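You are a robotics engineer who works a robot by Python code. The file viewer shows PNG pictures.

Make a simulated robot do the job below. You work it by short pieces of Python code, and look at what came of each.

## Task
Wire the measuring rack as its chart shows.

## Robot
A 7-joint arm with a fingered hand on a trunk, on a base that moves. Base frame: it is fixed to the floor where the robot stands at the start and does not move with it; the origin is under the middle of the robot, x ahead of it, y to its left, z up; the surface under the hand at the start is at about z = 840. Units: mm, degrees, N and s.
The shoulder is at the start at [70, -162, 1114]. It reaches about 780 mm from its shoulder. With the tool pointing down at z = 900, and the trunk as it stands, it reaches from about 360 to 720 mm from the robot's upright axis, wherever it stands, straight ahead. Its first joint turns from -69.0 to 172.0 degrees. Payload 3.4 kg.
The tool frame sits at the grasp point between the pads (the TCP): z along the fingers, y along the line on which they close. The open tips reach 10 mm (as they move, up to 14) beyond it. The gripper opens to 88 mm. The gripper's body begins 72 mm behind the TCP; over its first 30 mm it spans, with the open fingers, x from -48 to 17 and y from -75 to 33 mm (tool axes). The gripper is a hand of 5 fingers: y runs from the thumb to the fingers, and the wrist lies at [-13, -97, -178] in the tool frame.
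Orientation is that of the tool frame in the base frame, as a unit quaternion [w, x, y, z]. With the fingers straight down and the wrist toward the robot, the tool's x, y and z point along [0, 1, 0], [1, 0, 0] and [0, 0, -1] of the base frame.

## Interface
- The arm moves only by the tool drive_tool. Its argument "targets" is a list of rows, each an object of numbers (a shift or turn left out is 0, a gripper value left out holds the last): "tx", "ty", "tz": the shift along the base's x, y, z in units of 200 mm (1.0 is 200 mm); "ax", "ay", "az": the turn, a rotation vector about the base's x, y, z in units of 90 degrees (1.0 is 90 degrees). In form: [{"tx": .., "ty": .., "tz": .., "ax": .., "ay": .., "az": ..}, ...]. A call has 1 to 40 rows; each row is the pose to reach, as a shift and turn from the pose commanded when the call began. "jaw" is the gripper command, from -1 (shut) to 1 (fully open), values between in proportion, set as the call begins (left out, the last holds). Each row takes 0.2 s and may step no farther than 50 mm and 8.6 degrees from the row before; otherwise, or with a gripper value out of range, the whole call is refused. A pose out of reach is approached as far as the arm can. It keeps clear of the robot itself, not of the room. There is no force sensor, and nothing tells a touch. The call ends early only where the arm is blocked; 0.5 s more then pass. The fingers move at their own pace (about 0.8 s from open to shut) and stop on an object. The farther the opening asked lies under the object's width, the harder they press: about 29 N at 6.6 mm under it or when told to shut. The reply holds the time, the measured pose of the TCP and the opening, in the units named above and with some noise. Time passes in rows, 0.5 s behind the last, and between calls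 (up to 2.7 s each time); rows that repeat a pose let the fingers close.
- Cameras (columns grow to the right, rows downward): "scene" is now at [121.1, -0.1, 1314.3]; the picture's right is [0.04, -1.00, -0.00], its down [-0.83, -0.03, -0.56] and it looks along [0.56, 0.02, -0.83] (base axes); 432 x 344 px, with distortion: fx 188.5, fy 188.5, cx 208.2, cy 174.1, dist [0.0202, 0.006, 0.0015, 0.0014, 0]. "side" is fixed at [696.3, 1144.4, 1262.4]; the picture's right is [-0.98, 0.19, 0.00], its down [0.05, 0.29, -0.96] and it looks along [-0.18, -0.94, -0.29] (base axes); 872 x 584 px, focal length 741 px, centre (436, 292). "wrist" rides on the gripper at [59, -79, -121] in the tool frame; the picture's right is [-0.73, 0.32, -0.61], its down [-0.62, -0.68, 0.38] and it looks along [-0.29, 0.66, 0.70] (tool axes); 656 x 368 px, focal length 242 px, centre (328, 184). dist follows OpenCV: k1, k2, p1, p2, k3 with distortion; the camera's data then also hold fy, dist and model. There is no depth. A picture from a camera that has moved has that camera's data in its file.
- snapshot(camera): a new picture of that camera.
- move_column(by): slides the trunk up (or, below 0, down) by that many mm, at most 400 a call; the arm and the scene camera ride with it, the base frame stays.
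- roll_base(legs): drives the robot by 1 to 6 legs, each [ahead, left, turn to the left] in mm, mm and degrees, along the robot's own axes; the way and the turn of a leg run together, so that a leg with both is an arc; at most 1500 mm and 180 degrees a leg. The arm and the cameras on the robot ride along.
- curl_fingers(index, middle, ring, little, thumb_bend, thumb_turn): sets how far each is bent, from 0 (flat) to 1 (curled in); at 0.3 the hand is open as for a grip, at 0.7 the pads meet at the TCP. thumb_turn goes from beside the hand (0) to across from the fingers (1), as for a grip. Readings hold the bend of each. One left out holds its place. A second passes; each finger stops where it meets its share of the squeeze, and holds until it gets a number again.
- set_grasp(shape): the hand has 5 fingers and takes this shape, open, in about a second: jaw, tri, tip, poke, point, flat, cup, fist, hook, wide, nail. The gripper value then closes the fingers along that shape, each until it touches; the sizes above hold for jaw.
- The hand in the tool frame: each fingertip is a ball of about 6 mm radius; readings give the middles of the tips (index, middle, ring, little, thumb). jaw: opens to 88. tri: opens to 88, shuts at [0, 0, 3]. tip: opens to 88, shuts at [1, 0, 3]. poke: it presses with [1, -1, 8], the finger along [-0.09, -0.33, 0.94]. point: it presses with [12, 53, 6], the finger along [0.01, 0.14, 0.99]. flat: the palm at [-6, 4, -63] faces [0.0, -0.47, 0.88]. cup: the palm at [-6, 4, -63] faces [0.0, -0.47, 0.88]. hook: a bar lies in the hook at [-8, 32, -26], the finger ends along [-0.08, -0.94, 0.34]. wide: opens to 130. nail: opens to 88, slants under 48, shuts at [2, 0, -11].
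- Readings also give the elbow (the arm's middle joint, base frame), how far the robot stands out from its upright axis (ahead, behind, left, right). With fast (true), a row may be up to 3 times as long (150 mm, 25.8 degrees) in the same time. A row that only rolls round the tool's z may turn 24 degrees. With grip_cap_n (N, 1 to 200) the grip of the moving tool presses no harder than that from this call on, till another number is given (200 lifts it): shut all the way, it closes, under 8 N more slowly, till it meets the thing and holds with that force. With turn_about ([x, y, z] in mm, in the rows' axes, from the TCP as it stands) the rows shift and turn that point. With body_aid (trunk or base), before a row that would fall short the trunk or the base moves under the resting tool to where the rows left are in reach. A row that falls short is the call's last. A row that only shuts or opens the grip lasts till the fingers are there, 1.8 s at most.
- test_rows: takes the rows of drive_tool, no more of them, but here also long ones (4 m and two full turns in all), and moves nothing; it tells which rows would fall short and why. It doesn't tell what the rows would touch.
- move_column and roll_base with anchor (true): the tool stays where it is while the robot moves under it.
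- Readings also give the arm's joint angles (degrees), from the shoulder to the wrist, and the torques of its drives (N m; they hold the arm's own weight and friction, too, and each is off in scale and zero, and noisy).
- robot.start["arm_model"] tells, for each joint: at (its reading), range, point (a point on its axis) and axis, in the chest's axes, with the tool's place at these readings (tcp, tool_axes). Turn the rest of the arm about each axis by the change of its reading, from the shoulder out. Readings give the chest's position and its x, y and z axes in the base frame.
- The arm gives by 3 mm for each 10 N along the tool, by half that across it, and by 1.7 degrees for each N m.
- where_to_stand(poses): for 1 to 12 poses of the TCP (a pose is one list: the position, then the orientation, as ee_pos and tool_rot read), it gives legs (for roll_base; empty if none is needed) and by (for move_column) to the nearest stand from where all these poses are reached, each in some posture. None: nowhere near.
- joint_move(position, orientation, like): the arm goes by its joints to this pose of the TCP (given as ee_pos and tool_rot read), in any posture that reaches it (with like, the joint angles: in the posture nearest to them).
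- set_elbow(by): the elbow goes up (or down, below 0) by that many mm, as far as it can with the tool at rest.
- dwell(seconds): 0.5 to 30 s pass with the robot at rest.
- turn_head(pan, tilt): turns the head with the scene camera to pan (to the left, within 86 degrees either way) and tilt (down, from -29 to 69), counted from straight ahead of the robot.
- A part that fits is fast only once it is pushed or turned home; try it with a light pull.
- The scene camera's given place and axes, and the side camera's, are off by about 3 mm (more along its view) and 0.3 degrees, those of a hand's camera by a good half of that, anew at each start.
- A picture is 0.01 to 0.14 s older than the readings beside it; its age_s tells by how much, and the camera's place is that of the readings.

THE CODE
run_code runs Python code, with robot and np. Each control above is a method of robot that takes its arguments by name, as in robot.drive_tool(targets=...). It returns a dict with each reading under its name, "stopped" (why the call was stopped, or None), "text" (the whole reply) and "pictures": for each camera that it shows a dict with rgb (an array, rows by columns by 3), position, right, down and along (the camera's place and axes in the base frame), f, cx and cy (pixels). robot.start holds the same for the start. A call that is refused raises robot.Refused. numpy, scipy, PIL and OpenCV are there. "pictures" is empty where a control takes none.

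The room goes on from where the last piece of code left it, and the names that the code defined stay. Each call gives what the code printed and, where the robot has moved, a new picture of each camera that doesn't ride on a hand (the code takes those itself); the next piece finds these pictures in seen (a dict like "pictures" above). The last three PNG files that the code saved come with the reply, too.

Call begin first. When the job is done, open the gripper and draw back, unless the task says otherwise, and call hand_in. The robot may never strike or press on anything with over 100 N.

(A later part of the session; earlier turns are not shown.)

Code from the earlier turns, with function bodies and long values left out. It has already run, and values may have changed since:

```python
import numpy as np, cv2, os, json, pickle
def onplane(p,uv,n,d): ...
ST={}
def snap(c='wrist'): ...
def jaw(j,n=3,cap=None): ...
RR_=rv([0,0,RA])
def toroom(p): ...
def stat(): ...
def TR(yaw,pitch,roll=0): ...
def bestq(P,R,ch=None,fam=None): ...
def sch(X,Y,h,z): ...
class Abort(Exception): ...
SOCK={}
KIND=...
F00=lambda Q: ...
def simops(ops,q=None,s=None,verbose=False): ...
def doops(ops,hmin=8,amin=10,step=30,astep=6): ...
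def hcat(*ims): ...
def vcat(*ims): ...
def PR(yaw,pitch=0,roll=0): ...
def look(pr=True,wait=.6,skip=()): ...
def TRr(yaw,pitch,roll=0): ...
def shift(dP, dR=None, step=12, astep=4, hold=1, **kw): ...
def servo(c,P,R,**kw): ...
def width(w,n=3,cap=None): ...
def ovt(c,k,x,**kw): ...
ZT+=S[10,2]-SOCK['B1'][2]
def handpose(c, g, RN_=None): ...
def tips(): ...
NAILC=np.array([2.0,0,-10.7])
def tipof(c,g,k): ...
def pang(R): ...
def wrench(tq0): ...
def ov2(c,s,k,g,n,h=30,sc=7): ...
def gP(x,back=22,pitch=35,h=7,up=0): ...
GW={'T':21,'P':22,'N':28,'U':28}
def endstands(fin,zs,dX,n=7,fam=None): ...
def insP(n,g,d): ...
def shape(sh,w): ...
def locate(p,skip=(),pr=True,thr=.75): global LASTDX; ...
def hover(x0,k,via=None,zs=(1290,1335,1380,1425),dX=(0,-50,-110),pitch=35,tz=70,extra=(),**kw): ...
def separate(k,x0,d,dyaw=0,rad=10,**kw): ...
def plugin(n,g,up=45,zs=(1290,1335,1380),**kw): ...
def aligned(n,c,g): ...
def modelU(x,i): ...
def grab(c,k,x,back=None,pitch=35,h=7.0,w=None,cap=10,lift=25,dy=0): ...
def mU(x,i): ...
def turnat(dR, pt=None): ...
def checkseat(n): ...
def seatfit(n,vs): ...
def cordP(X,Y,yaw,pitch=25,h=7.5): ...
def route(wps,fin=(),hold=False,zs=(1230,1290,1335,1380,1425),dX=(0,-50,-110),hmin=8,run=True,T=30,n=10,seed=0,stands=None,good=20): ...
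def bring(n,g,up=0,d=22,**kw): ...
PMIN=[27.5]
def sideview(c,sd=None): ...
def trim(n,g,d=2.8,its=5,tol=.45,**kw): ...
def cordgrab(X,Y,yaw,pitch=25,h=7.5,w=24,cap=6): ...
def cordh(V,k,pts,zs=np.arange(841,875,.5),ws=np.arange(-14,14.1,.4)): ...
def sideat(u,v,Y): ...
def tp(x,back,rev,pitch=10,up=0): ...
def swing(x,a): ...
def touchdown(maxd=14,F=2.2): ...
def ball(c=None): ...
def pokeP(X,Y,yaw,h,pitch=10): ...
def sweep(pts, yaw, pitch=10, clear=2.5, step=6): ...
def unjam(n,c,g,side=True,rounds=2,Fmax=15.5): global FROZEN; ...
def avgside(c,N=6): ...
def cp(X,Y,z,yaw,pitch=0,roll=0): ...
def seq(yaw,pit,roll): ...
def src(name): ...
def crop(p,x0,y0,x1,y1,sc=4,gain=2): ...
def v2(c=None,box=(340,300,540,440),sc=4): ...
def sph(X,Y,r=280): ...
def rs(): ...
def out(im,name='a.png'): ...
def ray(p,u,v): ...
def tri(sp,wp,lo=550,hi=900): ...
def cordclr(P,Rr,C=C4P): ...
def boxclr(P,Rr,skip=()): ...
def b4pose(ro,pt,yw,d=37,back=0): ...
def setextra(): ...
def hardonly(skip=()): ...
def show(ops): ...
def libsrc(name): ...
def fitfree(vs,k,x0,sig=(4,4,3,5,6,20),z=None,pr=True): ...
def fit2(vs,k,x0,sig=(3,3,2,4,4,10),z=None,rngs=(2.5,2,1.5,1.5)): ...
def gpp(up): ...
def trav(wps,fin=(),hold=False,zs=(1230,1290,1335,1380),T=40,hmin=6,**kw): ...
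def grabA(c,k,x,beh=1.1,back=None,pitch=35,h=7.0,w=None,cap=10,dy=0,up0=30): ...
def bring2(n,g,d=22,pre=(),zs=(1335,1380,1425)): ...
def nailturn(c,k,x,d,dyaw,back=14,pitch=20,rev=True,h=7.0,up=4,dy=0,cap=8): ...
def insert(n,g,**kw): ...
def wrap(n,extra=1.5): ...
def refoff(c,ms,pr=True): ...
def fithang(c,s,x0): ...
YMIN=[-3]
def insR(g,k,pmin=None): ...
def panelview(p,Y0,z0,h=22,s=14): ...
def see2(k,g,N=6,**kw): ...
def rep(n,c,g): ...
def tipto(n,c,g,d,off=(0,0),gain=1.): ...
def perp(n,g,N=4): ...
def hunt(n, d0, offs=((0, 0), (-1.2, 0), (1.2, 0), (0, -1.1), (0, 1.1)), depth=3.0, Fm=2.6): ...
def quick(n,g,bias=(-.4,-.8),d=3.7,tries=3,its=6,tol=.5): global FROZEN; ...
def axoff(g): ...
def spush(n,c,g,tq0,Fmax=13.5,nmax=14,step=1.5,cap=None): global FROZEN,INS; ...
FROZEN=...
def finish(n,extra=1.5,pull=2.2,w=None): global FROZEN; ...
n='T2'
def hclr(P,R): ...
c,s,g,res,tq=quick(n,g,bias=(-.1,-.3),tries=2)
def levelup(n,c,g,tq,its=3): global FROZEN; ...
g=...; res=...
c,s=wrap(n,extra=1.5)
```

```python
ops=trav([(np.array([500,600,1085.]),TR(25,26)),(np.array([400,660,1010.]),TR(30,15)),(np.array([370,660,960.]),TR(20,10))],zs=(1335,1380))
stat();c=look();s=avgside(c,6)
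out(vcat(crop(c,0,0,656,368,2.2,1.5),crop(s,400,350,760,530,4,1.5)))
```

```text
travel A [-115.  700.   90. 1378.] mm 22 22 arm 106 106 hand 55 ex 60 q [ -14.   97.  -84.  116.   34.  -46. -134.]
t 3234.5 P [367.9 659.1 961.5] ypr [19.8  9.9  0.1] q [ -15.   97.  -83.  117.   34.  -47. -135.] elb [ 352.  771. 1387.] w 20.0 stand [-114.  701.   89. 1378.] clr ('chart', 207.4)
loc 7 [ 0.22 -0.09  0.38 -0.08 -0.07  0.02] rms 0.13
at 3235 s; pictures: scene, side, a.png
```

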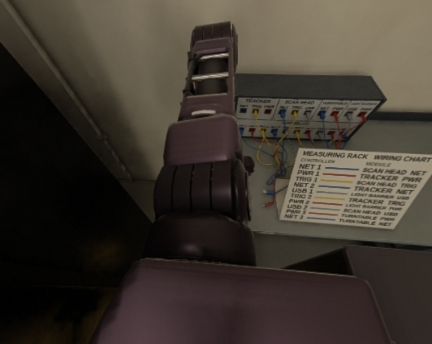

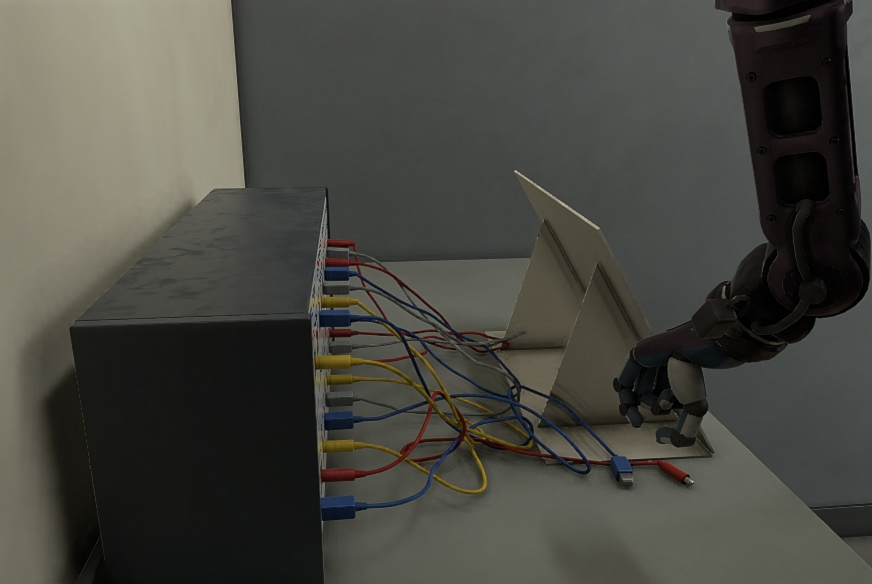

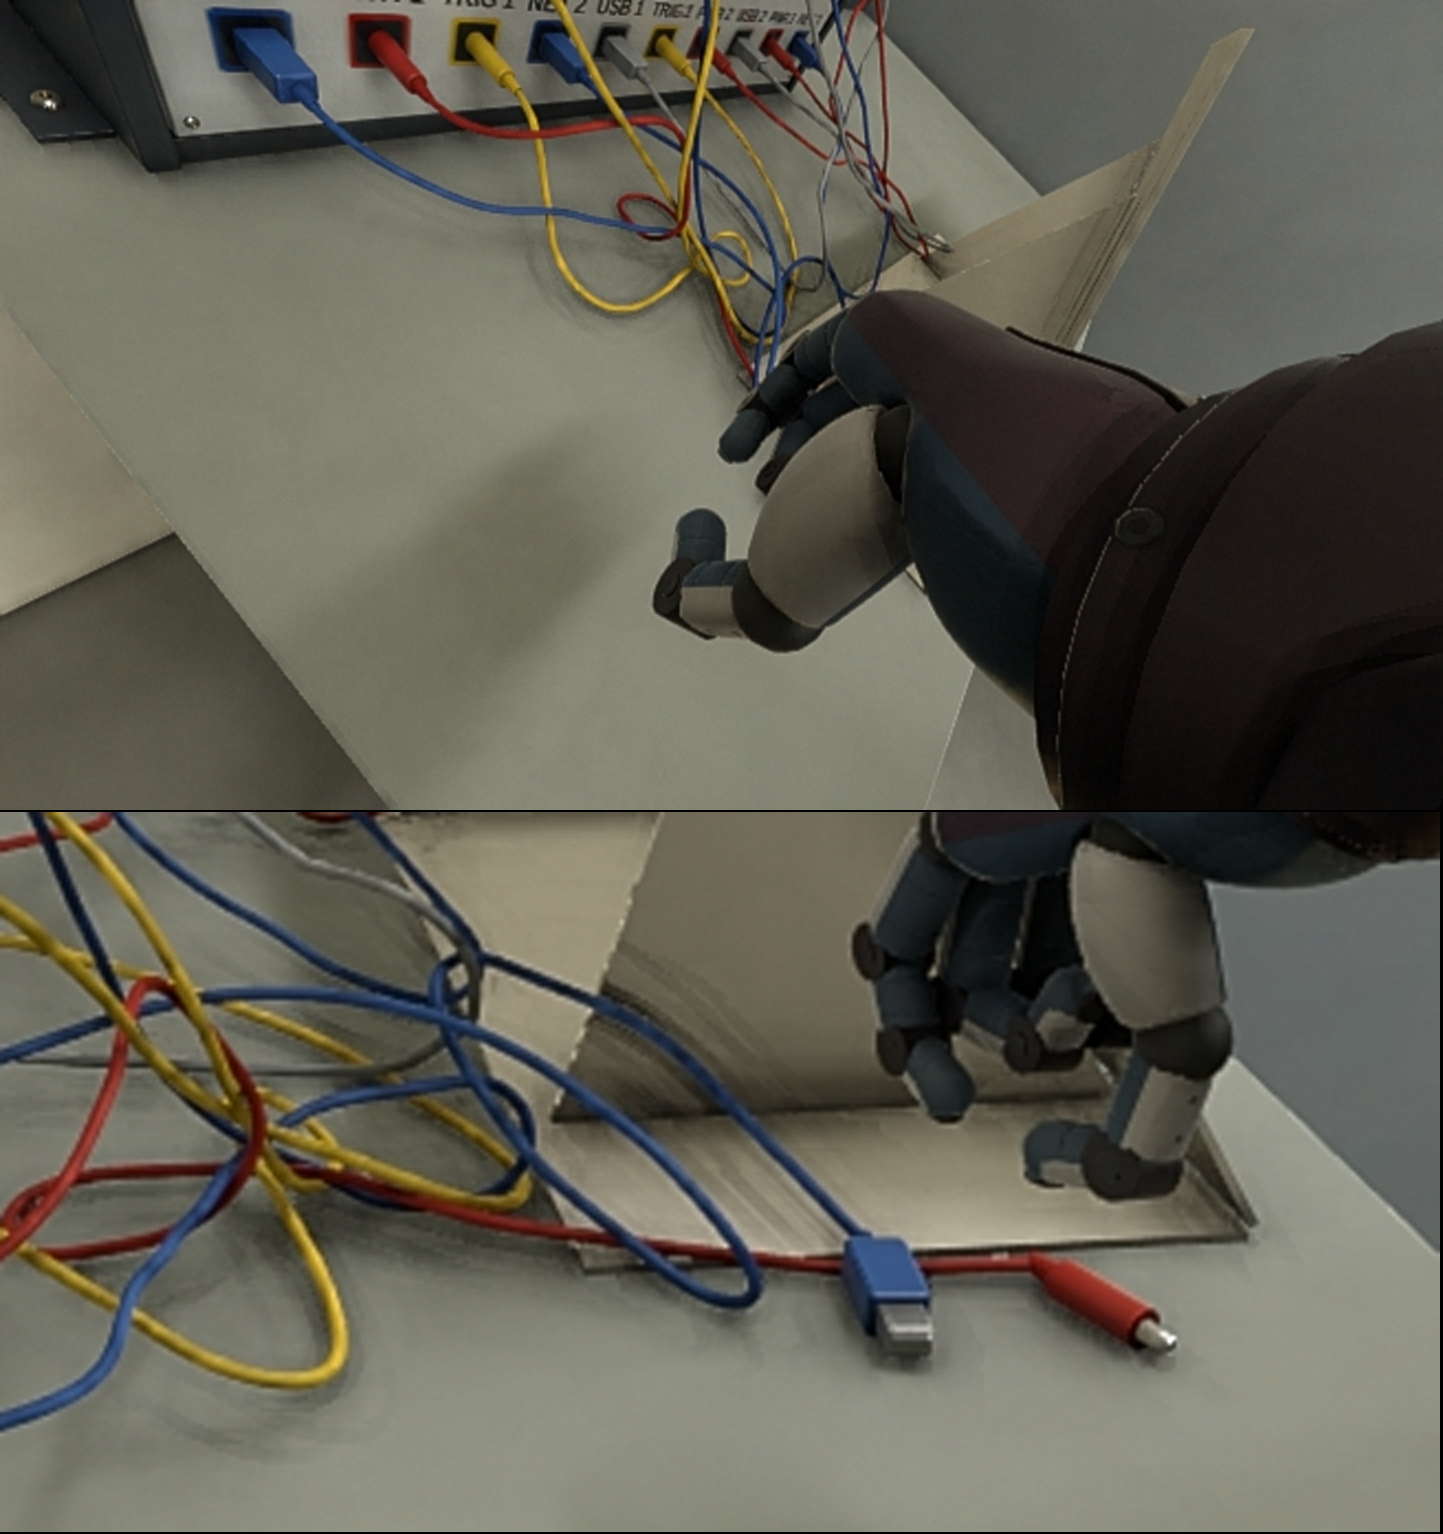

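```python
def sidetable(u,v,z=846):
    return toroom(np.atleast_2d(onplane(s,[(u,v)],np.array([0,0,1.]),z)))[0]
print(sidetable(625,479),sidetable(622,462,850),sidetable(686,481),sidetable(667,468),sidetable(546,467,840),sidetable(713,459,840))
xc=fit2([s],'N',np.r_[sidetable(625,479),92,0,0],z=846.5,rngs=(4,3,2,1.5));print(xc.round(1))
xr=fit2([s],'P',np.r_[sidetable(686,481),120,0,0],z=845,rngs=(4,3,2,1.5));print(xr.round(1))
out(hcat(ovt(s,'N',xc,h=30,s=8,gain=2),ovt(s,'P',xr,h=30,s=8,gain=2)))
for X in (400,440,480,520):
    for hd in (60,80,100):
        G=gP([X,705,hd],21,35);E=endstands([G],(1290,1335,1380),(0,-50,-110),n=1);print(X,hd,[(round(e[0]),)+e[1:] for e in E],end=' | ')
    print()
for hd in (-50,-70,-90,-110):
    for pt in (20,30):
        G=gP([xc[0],xc[1]-14,hd],0,pt);E=endstands([G],(1230,1290,1335,1380),(0,-50,-110),n=3);print(hd,pt,[(round(e[0]),)+e[1:]+(bestq(*G,sch(e[1],e[2],90,e[3]),fam=F00)[1][4:].round(0).tolist(),) for e in E])
```

```text
[336.16 540.16 846.  ] [329.71 513.14 850.  ] [274.57 551.38 846.  ] [283.46 524.29 846.  ] [408.93 497.03 840.  ] [219.88 502.31 840.  ]
fit n [158] med 0.22
[335.4 535.6 846.5  82.9  -2.7  -3. ]
fit n [104] med 0.1
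[272.1 547.1 845.  116.8  -3.2   1.8]
400 60 [(31, -175, 695, 1380)] | 400 80 [(29, -175, 693, 1380)] | 400 100 [(15, -65, 693, 1380)] | 
440 60 [(31, -115, 695, 1380)] | 440 80 [(31, -115, 693, 1380)] | 440 100 [(24, -65, 728, 1380)] | 
480 60 [(31, -115, 695, 1380)] | 480 80 [(32, -65, 658, 1380)] | 480 100 [(31, -65, 693, 1380)] | 
520 60 [(32, -65, 695, 1380)] | 520 80 [(32, -65, 693, 1380)] | 520 100 [(31, -55, 623, 1380)] | 
-50 20 [(31, -55, 630, 1380, [96.0, -35.0, -133.0]), (31, -65, 665, 1335, [101.0, -24.0, -136.0]), (31, -25, 560, 1380, [93.0, -39.0, -121.0])]
-50 30 [(32, -65, 698, 1380, [92.0, -32.0, -124.0]), (32, -55, 768, 1380, [93.0, -24.0, -129.0]), (31, -55, 628, 1380, [90.0, -40.0, -117.0])]
-70 20 [(31, -45, 594, 1380, [115.0, -42.0, -139.0]), (31, -5, 524, 1380, [118.0, -36.0, -126.0]), (31, 25, 489, 1380, [116.0, -34.0, -117.0])]
-70 30 [(32, -65, 663, 1380, [115.0, -45.0, -139.0]), (31, -45, 593, 1380, [112.0, -46.0, -126.0]), (31, -55, 628, 1335, [120.0, -37.0, -132.0])]
-90 20 [(31, 25, 489, 1380, [128.0, -36.0, -121.0]), (30, 25, 454, 1335, [126.0, -37.0, -113.0]), (29, 25, 489, 1290, [130.0, -30.0, -118.0])]
-90 30 [(31, -45, 592, 1380, [130.0, -52.0, -134.0]), (31, -5, 522, 1380, [126.0, -49.0, -119.0]), (31, 25, 487, 1380, [125.0, -46.0, -111.0])]
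-110 20 [(25, 25, 384, 1290, [136.0, -37.0, -102.0]), (24, 25, 419, 1335, [137.0, -36.0, -110.0]), (23, 25, 349, 1230, [136.0, -40.0, -94.0])]
-110 30 [(29, 25, 453, 1335, [132.0, -47.0, -104.0]), (28, 25, 488, 1380, [134.0, -47.0, -113.0]), (28, 25, 383, 1290, [133.0, -50.0, -93.0])]
at 3235 s; pictures: a.png
```

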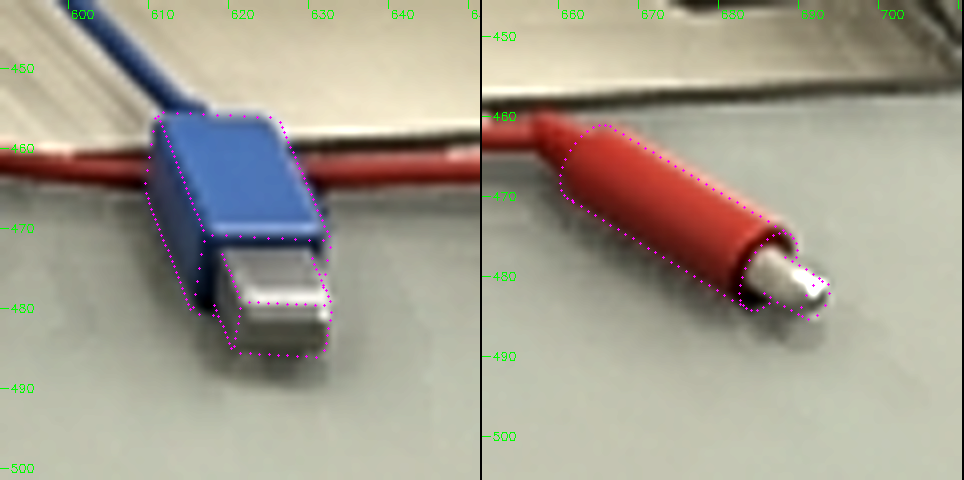

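```python
pp=xc[:2]-PR(xc[3])[:2,0]*13;hd=xc[3]-180
G0=gP([pp[0],pp[1],hd],0,30)
print(hclr(*G0))
for T in ([420,670,-97],[420,670,-85],[400,660,-97],[440,650,-97],[420,690,-80]):
    G1=gP(T,0,30);E=endstands([G0,G1],(1290,1335,1380,1425),(0,-50,-110),n=4);print(T,[(round(e[0]),)+e[1:] for e in E])
```

```text
(72.3, [520.0, 596.0, 895.0])
[420, 670, -97] [(17, 15, 496, 1290), (14, -15, 531, 1290), (12, 25, 461, 1335), (11, -55, 776, 1290)]
[420, 670, -85] [(17, 15, 496, 1290), (17, -15, 531, 1290), (17, -45, 601, 1335), (14, -65, 671, 1335)]
[400, 660, -97] [(22, 25, 486, 1335), (19, -5, 521, 1290), (19, 25, 451, 1290), (18, -25, 556, 1335)]
[440, 650, -97] [(14, 25, 476, 1290), (12, -15, 546, 1290), (11, 5, 511, 1335), (10, -55, 756, 1290)]
[420, 690, -80] [(18, -35, 586, 1335), (16, 5, 516, 1335), (15, -65, 726, 1380), (14, -55, 656, 1335)]
at 3235 s; pictures: none, as the robot has not moved
```

```python
G1=gP([425,675,-87],0,30,up=12)
Ph,Rh=gP([pp[0]+5,pp[1]+25,hd],0,30,up=45)
shape('nail',26)
ops=trav([(np.array([370,650,960.]),TR(-30,20)),(np.array([360,610,930.]),TR(-80,28)),(Ph,Rh)],[G0,G1],zs=(1290,1335,1380),hmin=8)
stat();c=look();s=avgside(c,4)
x=fit2([c,s],'N',xc,rngs=(5,4,3,2,1.5));print(x.round(1))
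out(vcat(crop(c,0,0,656,368,2,1.6),hcat(ovt(c,'N',x,h=35,s=7,gain=2),ovt(s,'N',x,h=35,s=7,gain=2))))
```

```text
travel D [ -35.  571.   89. 1290.] mm 10 5 arm 109 89 hand 45 ex 0 q [  11.   80.  -70.   67.  128.  -76. -122.]
t 3249.6 P [338.6 546.5 878.3] ypr [-97.   30.    0.1] q [  -8.   95.  -83.   98.  153.  -42. -136.] elb [ 433.  638. 1291.] w 25.0 stand [ -39.  570.   89. 1291.] clr ('chart', 107.8)
loc 0 [0. 0. 0. 0. 0. 0.] rms 0
fit n [123, 154] med 0.26
[333.9 534.  846.2  83.8  -1.9  -2.5]
at 3250 s; pictures: scene, side, a.png
```

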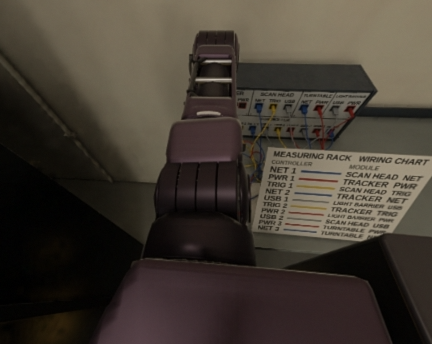

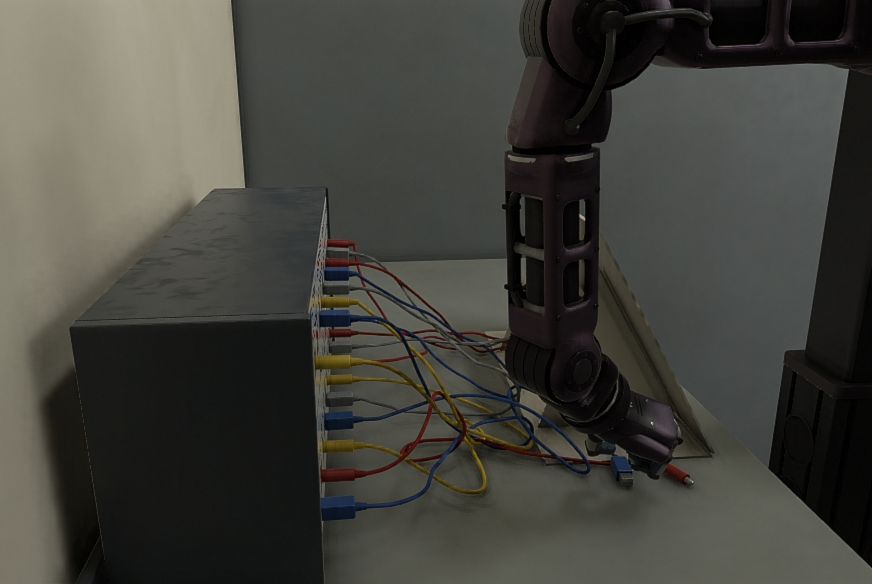

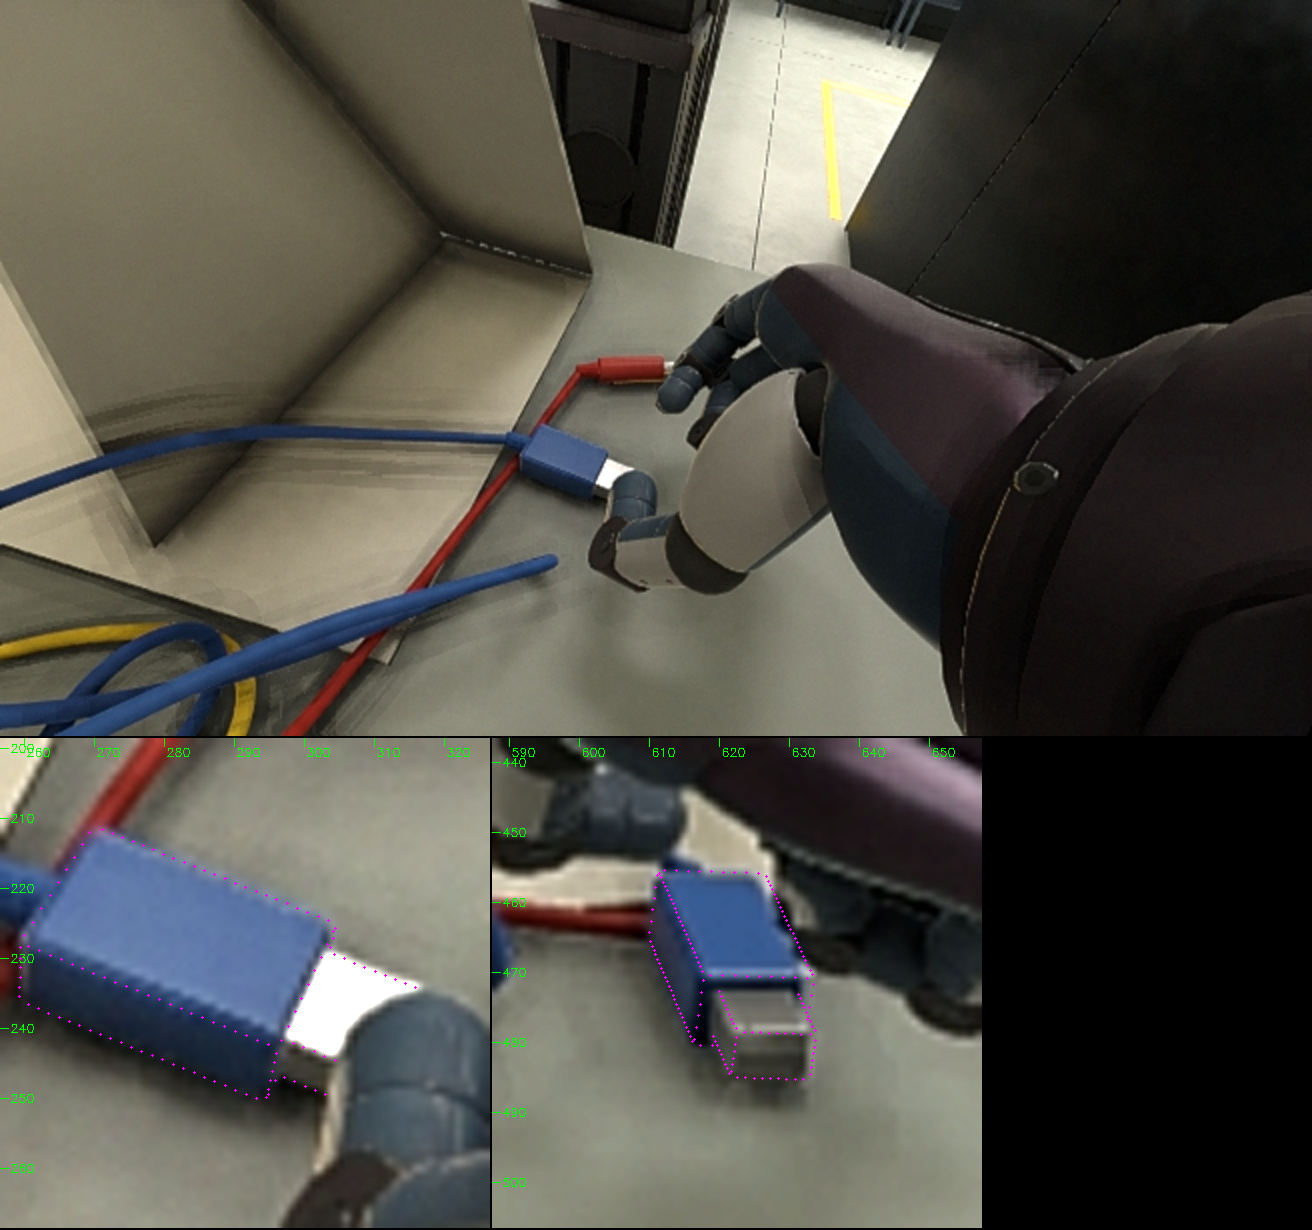

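```python
def revpinch(c,k,x,back=12,pitch=30,h=7.0,cap=10,hd=None,w=None):
    width(w or GW[k],3,cap=200);tc=NAILC+[0,-1.0,0]
    def gp(u):
        R=TRr(x[3]-180 if hd is None else hd,pitch);g=x[:3]-PR(x[3])[:,0]*back;g[2]=ZT+h+u;return g-R@tc,R
    P,R=gp(28);doops([('go',(P,RR_@R))],hmin=3);c=look(pr=False)
    servo(c,*gp(14));c=look(pr=False,wait=.5);servo(c,*gp(2.5),step=6);c=look(pr=False,wait=.5);tq=np.array(ST['joint torques'])
    e=gp(2.5)[0]-c['P']
    if e[2]<-2.8: shift([0,0,32],step=8);out(crop(c,200,120,420,320,4,2));raise Abort('descent blocked %s'%e.round(1))
    servo(c,*gp(0));c0=look(pr=False,wait=.5);print('down err',(gp(0)[0]-c0['P']).round(1),'F',wrench(tq).round(1))
    jaw(-1,6,cap=5);jaw(-1,2,cap=cap);print(tips());return c0
c0=revpinch(c,'N',x)
shift([0,0,14],step=5);tq=np.array(ST['joint torques'])
for W in ([355,560,-95],[380,605,-92]):
    doops([('go',gP(W,0,30,up=14))],hmin=3,step=10,astep=3);print(wrench(tq).round(1),tips())
stat();c=look(pr=False);s=avgside(c,3)
out(vcat(hcat(crop(c0,240,160,380,300,3,2),crop(c,0,100,450,368,2,1.6)),crop(s,400,330,760,560,3.5,1.5)))
```

```text
down err [-0.4 -0.8 -1.9] F [ 0.1 -1.5 -4.4]
(11.7, [1.8, 10.9, -9.8], [1.9, -15.3, -11.6])
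[0.4 1.8 0.5] (10.6, [2.8, 10.1, -9.3], [1.0, -15.1, -11.0])
[1.5 3.8 2.8] (10.8, [2.8, 10.1, -9.3], [1.0, -15.1, -11.0])
t 3263.5 P [378.7 602.2 850.8] ypr [-92.   29.7  -0.1] q [  -1.   88.  -76.   84.  141.  -56. -126.] elb [ 430.  642. 1252.] w 10.8 stand [ -36.  572.   89. 1292.] clr ('table', 114.8)
at 3264 s; pictures: scene, side, a.png
```

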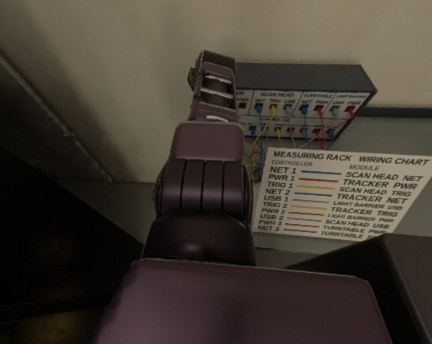

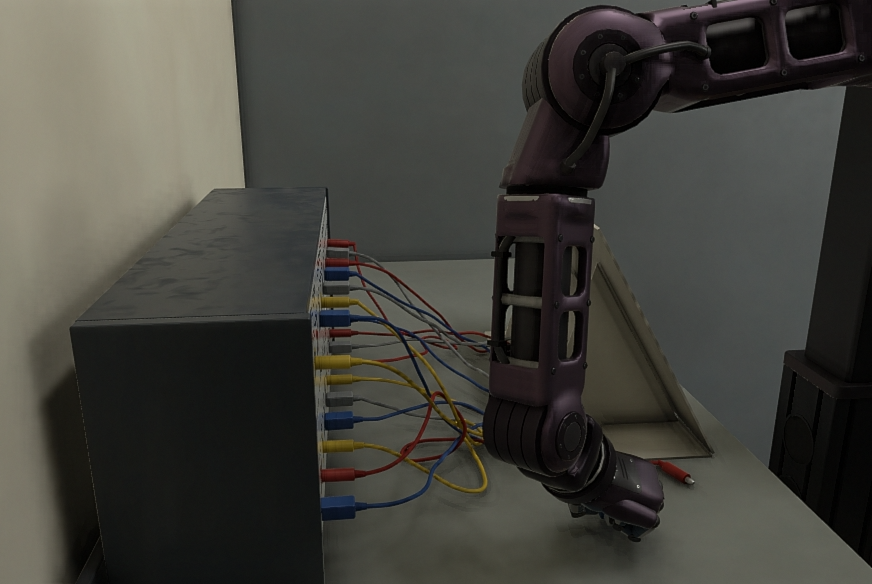

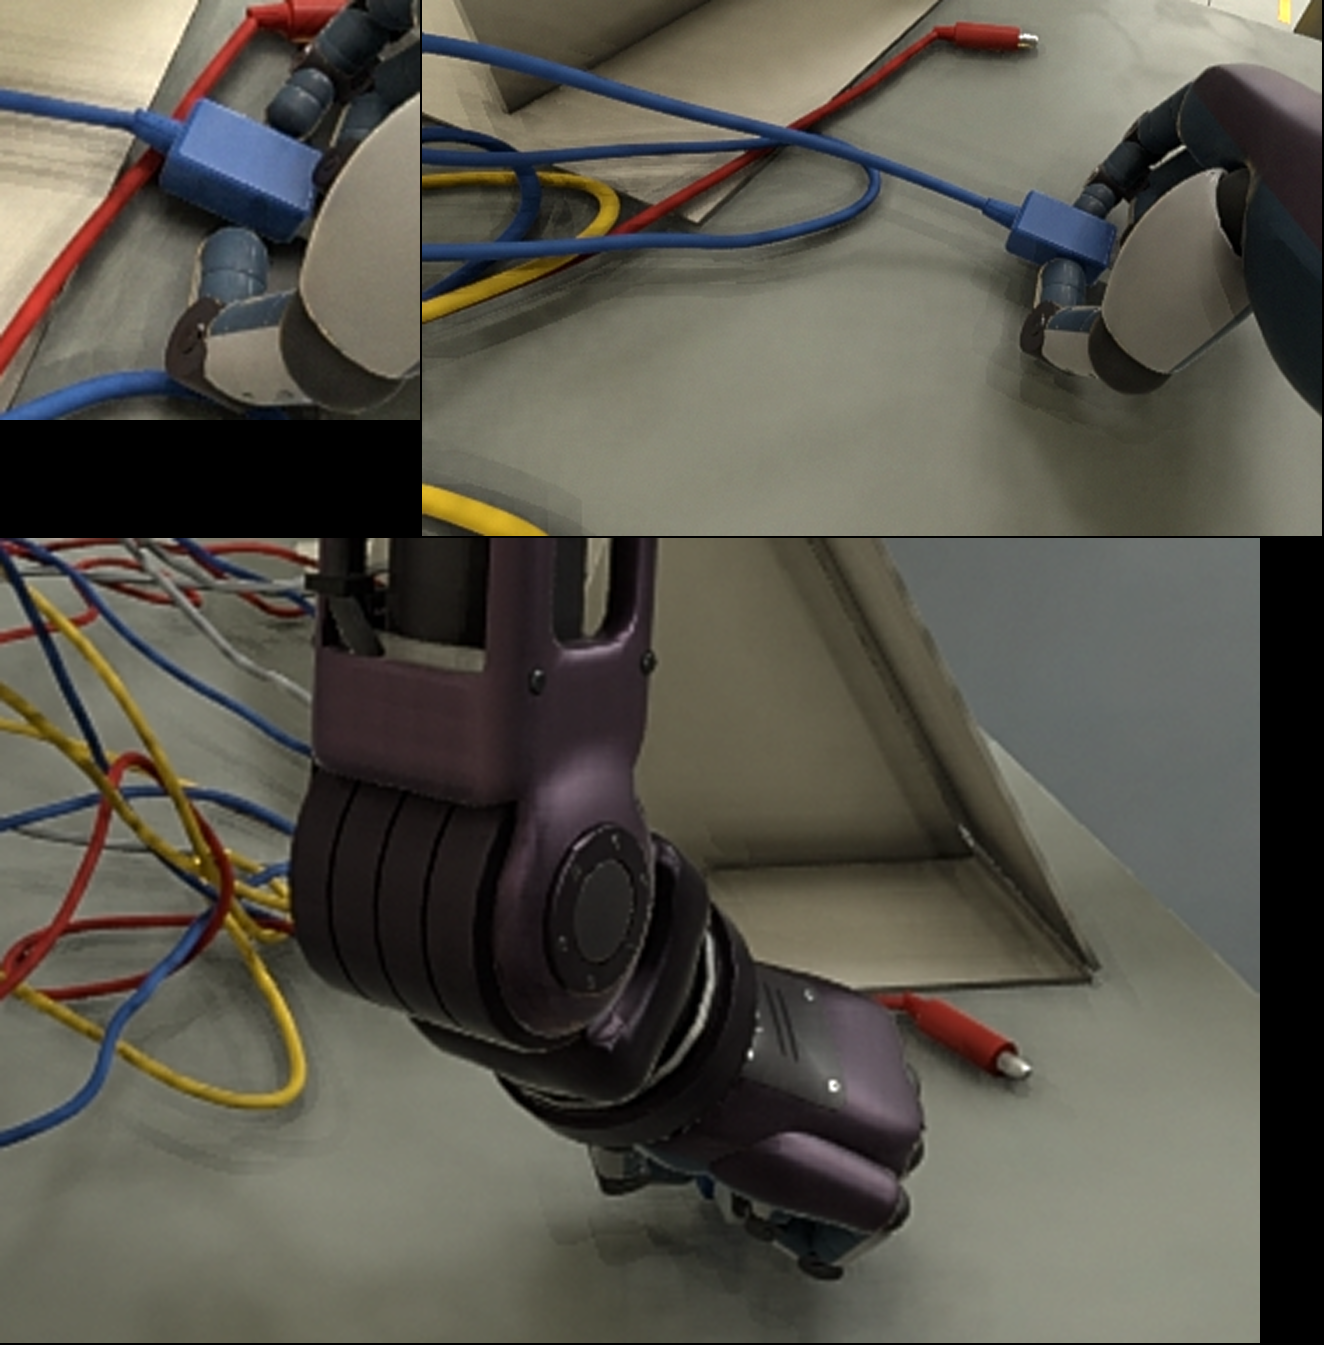

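```python
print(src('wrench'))
sc_=snap('scene')
out(vcat(crop(c,0,0,656,368,2.2,1.6),hcat(crop(sc_,230,100,340,210,7,1.6),crop(s,320,240,520,440,3.8,1.6))))
```

```text
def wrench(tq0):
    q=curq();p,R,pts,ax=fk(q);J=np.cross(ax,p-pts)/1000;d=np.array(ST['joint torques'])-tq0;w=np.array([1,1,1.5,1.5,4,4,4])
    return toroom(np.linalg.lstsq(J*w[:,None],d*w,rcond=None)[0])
at 3264 s; pictures: a.png
```

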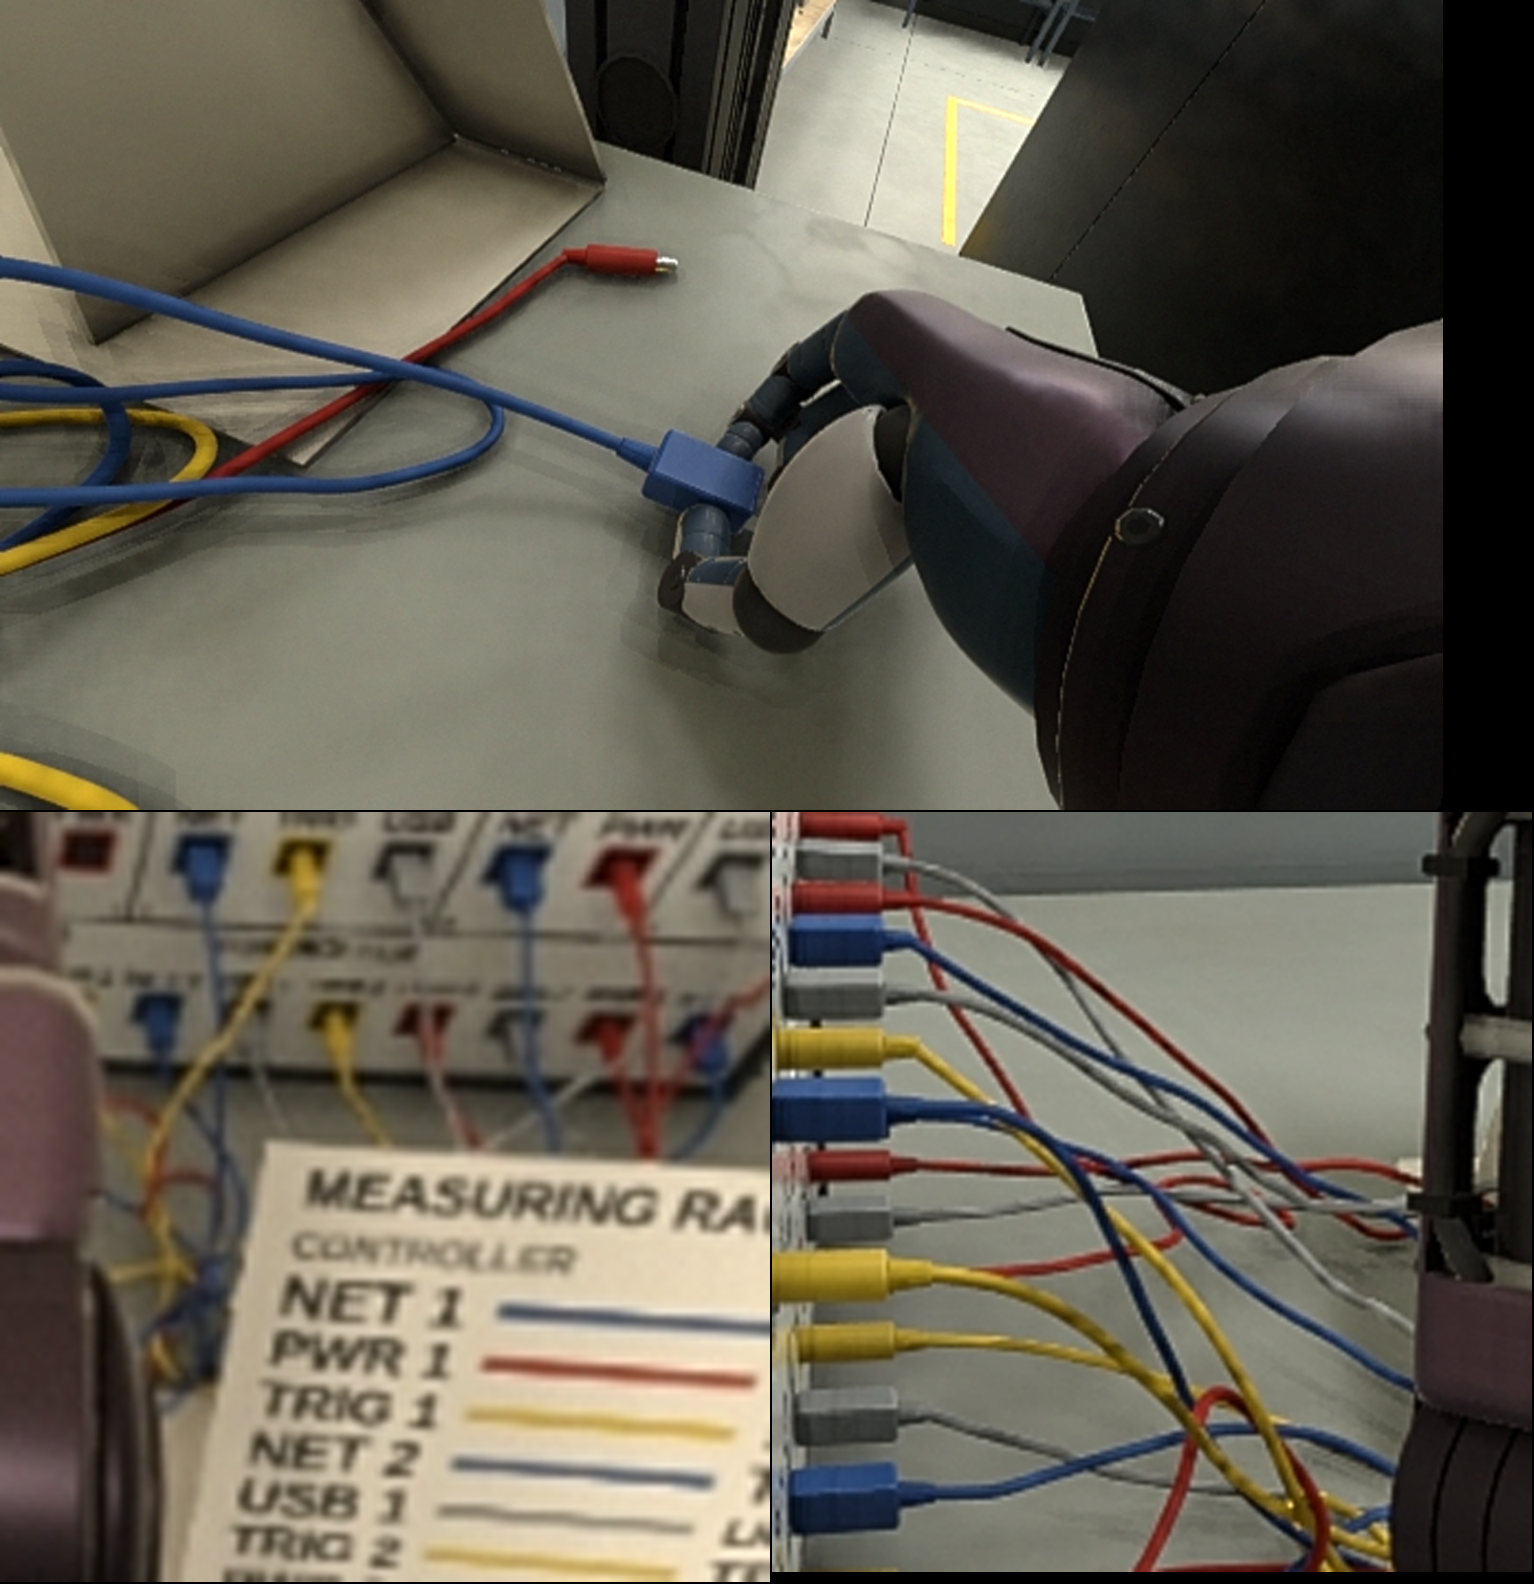

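```python
tq=np.array(ST['joint torques']);s_prev=s
doops([('go',gP([402,642,-89],0,30,up=14))],hmin=3,step=8,astep=3);print(wrench(tq).round(1),tips())
stat();c=look(pr=False);s=avgside(c,4)
print([(m,seatfit(m,[s])[0].round(1)) for m in ('B4','B5','T9')])
out(vcat(crop(c,0,0,656,368,2,1.6),hcat(crop(s_prev,320,240,520,440,3.5,1.6),crop(s,320,240,520,440,3.5,1.6))))
```

```text
[0.3 1.6 0.6] (10.8, [2.8, 10.1, -9.3], [1.0, -15.1, -11.0])
t 3265.9 P [401.5 639.1 849.2] ypr [-88.7  29.8  -0.1] q [   4.   84.  -72.   76.  134.  -66. -123.] elb [ 427.  648. 1238.] w 10.8 stand [ -37.  572.   89. 1292.] clr ('table', 113.6)
[('B4', np.float64(-0.2)), ('B5', np.float64(-0.0)), ('T9', np.float64(-0.3))]
at 3267 s; pictures: scene, side, a.png
```

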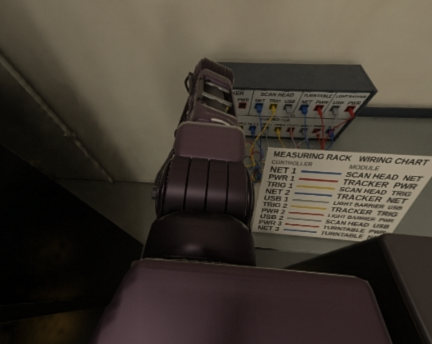

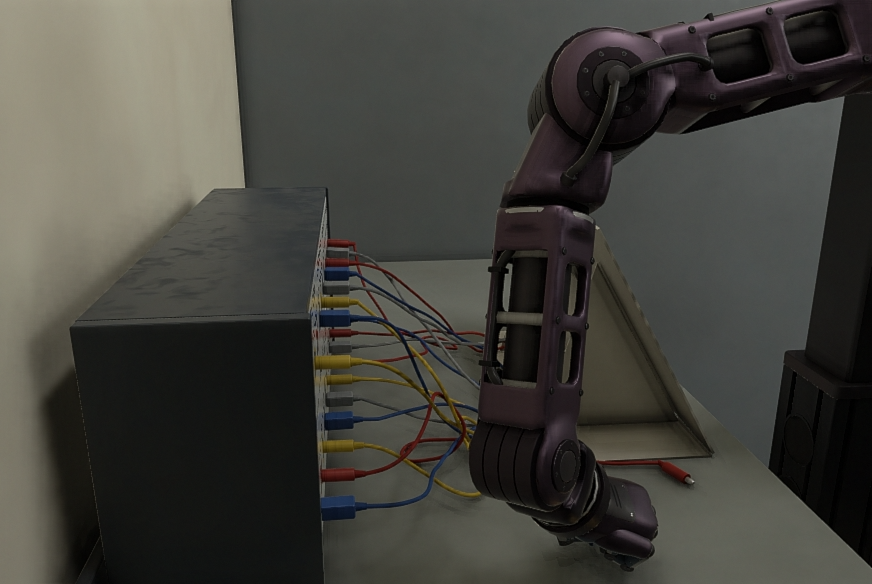

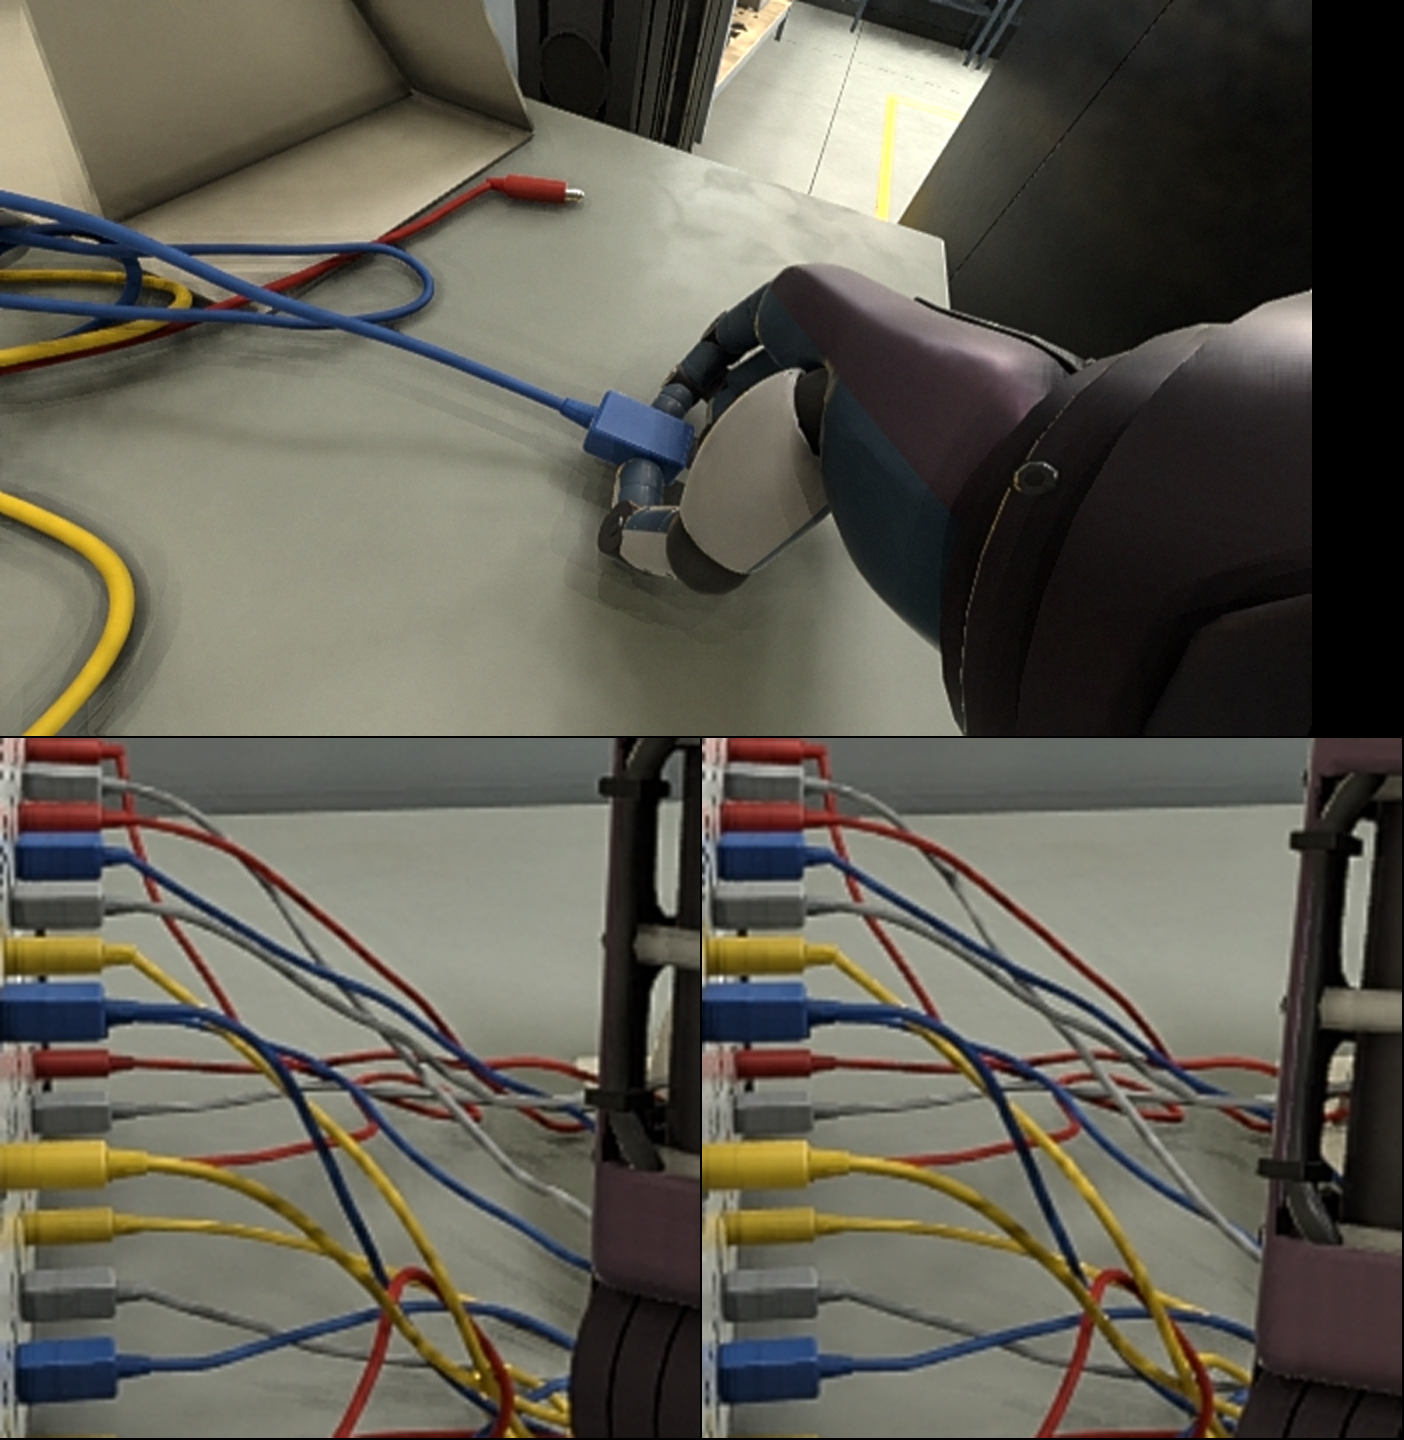

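```python
s_prev=s;ims=[]
for W in ([409,655,-88],[416,668,-87],[422,680,-86]):
    tq=np.array(ST['joint torques'])
    doops([('go',gP(W,0,30,up=14))],hmin=3,step=6,astep=3);F=wrench(tq)
    c=look(pr=False,wait=.5);s=avgside(c,3);sf=[seatfit(m,[s])[0].round(1) for m in ('B4','B5','T9')];print(W,F.round(1),tips()[0],sf)
    ims.append(crop(c,0,60,360,260,2,1.6))
    if F[1]>2.5 or min(sf)<-.9: break
stat()
out(vcat(hcat(ims[0],ims[-1]),hcat(crop(s_prev,320,240,520,440,3.5,1.6),crop(s,320,240,520,440,3.5,1.6))))
```

```text
[409, 655, -88] [0.1 0.5 0.6] 10.8 [np.float64(-0.2), np.float64(-0.0), np.float64(-0.3)]
[416, 668, -87] [0.3 0.8 0.3] 10.8 [np.float64(-0.1), np.float64(-0.2), np.float64(-0.4)]
[422, 680, -86] [-0.1  0.2 -0.5] 10.8 [np.float64(-0.1), np.float64(-0.2), np.float64(-0.3)]
t 3274.8 P [423.5 677.4 850.2] ypr [-86.1  29.7   0.1] q [  10.   80.  -69.   67.  127.  -76. -122.] elb [ 422.  663. 1215.] w 10.8 stand [ -37.  572.   89. 1292.] clr ('table', 115.4)
at 3275 s; pictures: scene, side, a.png
```

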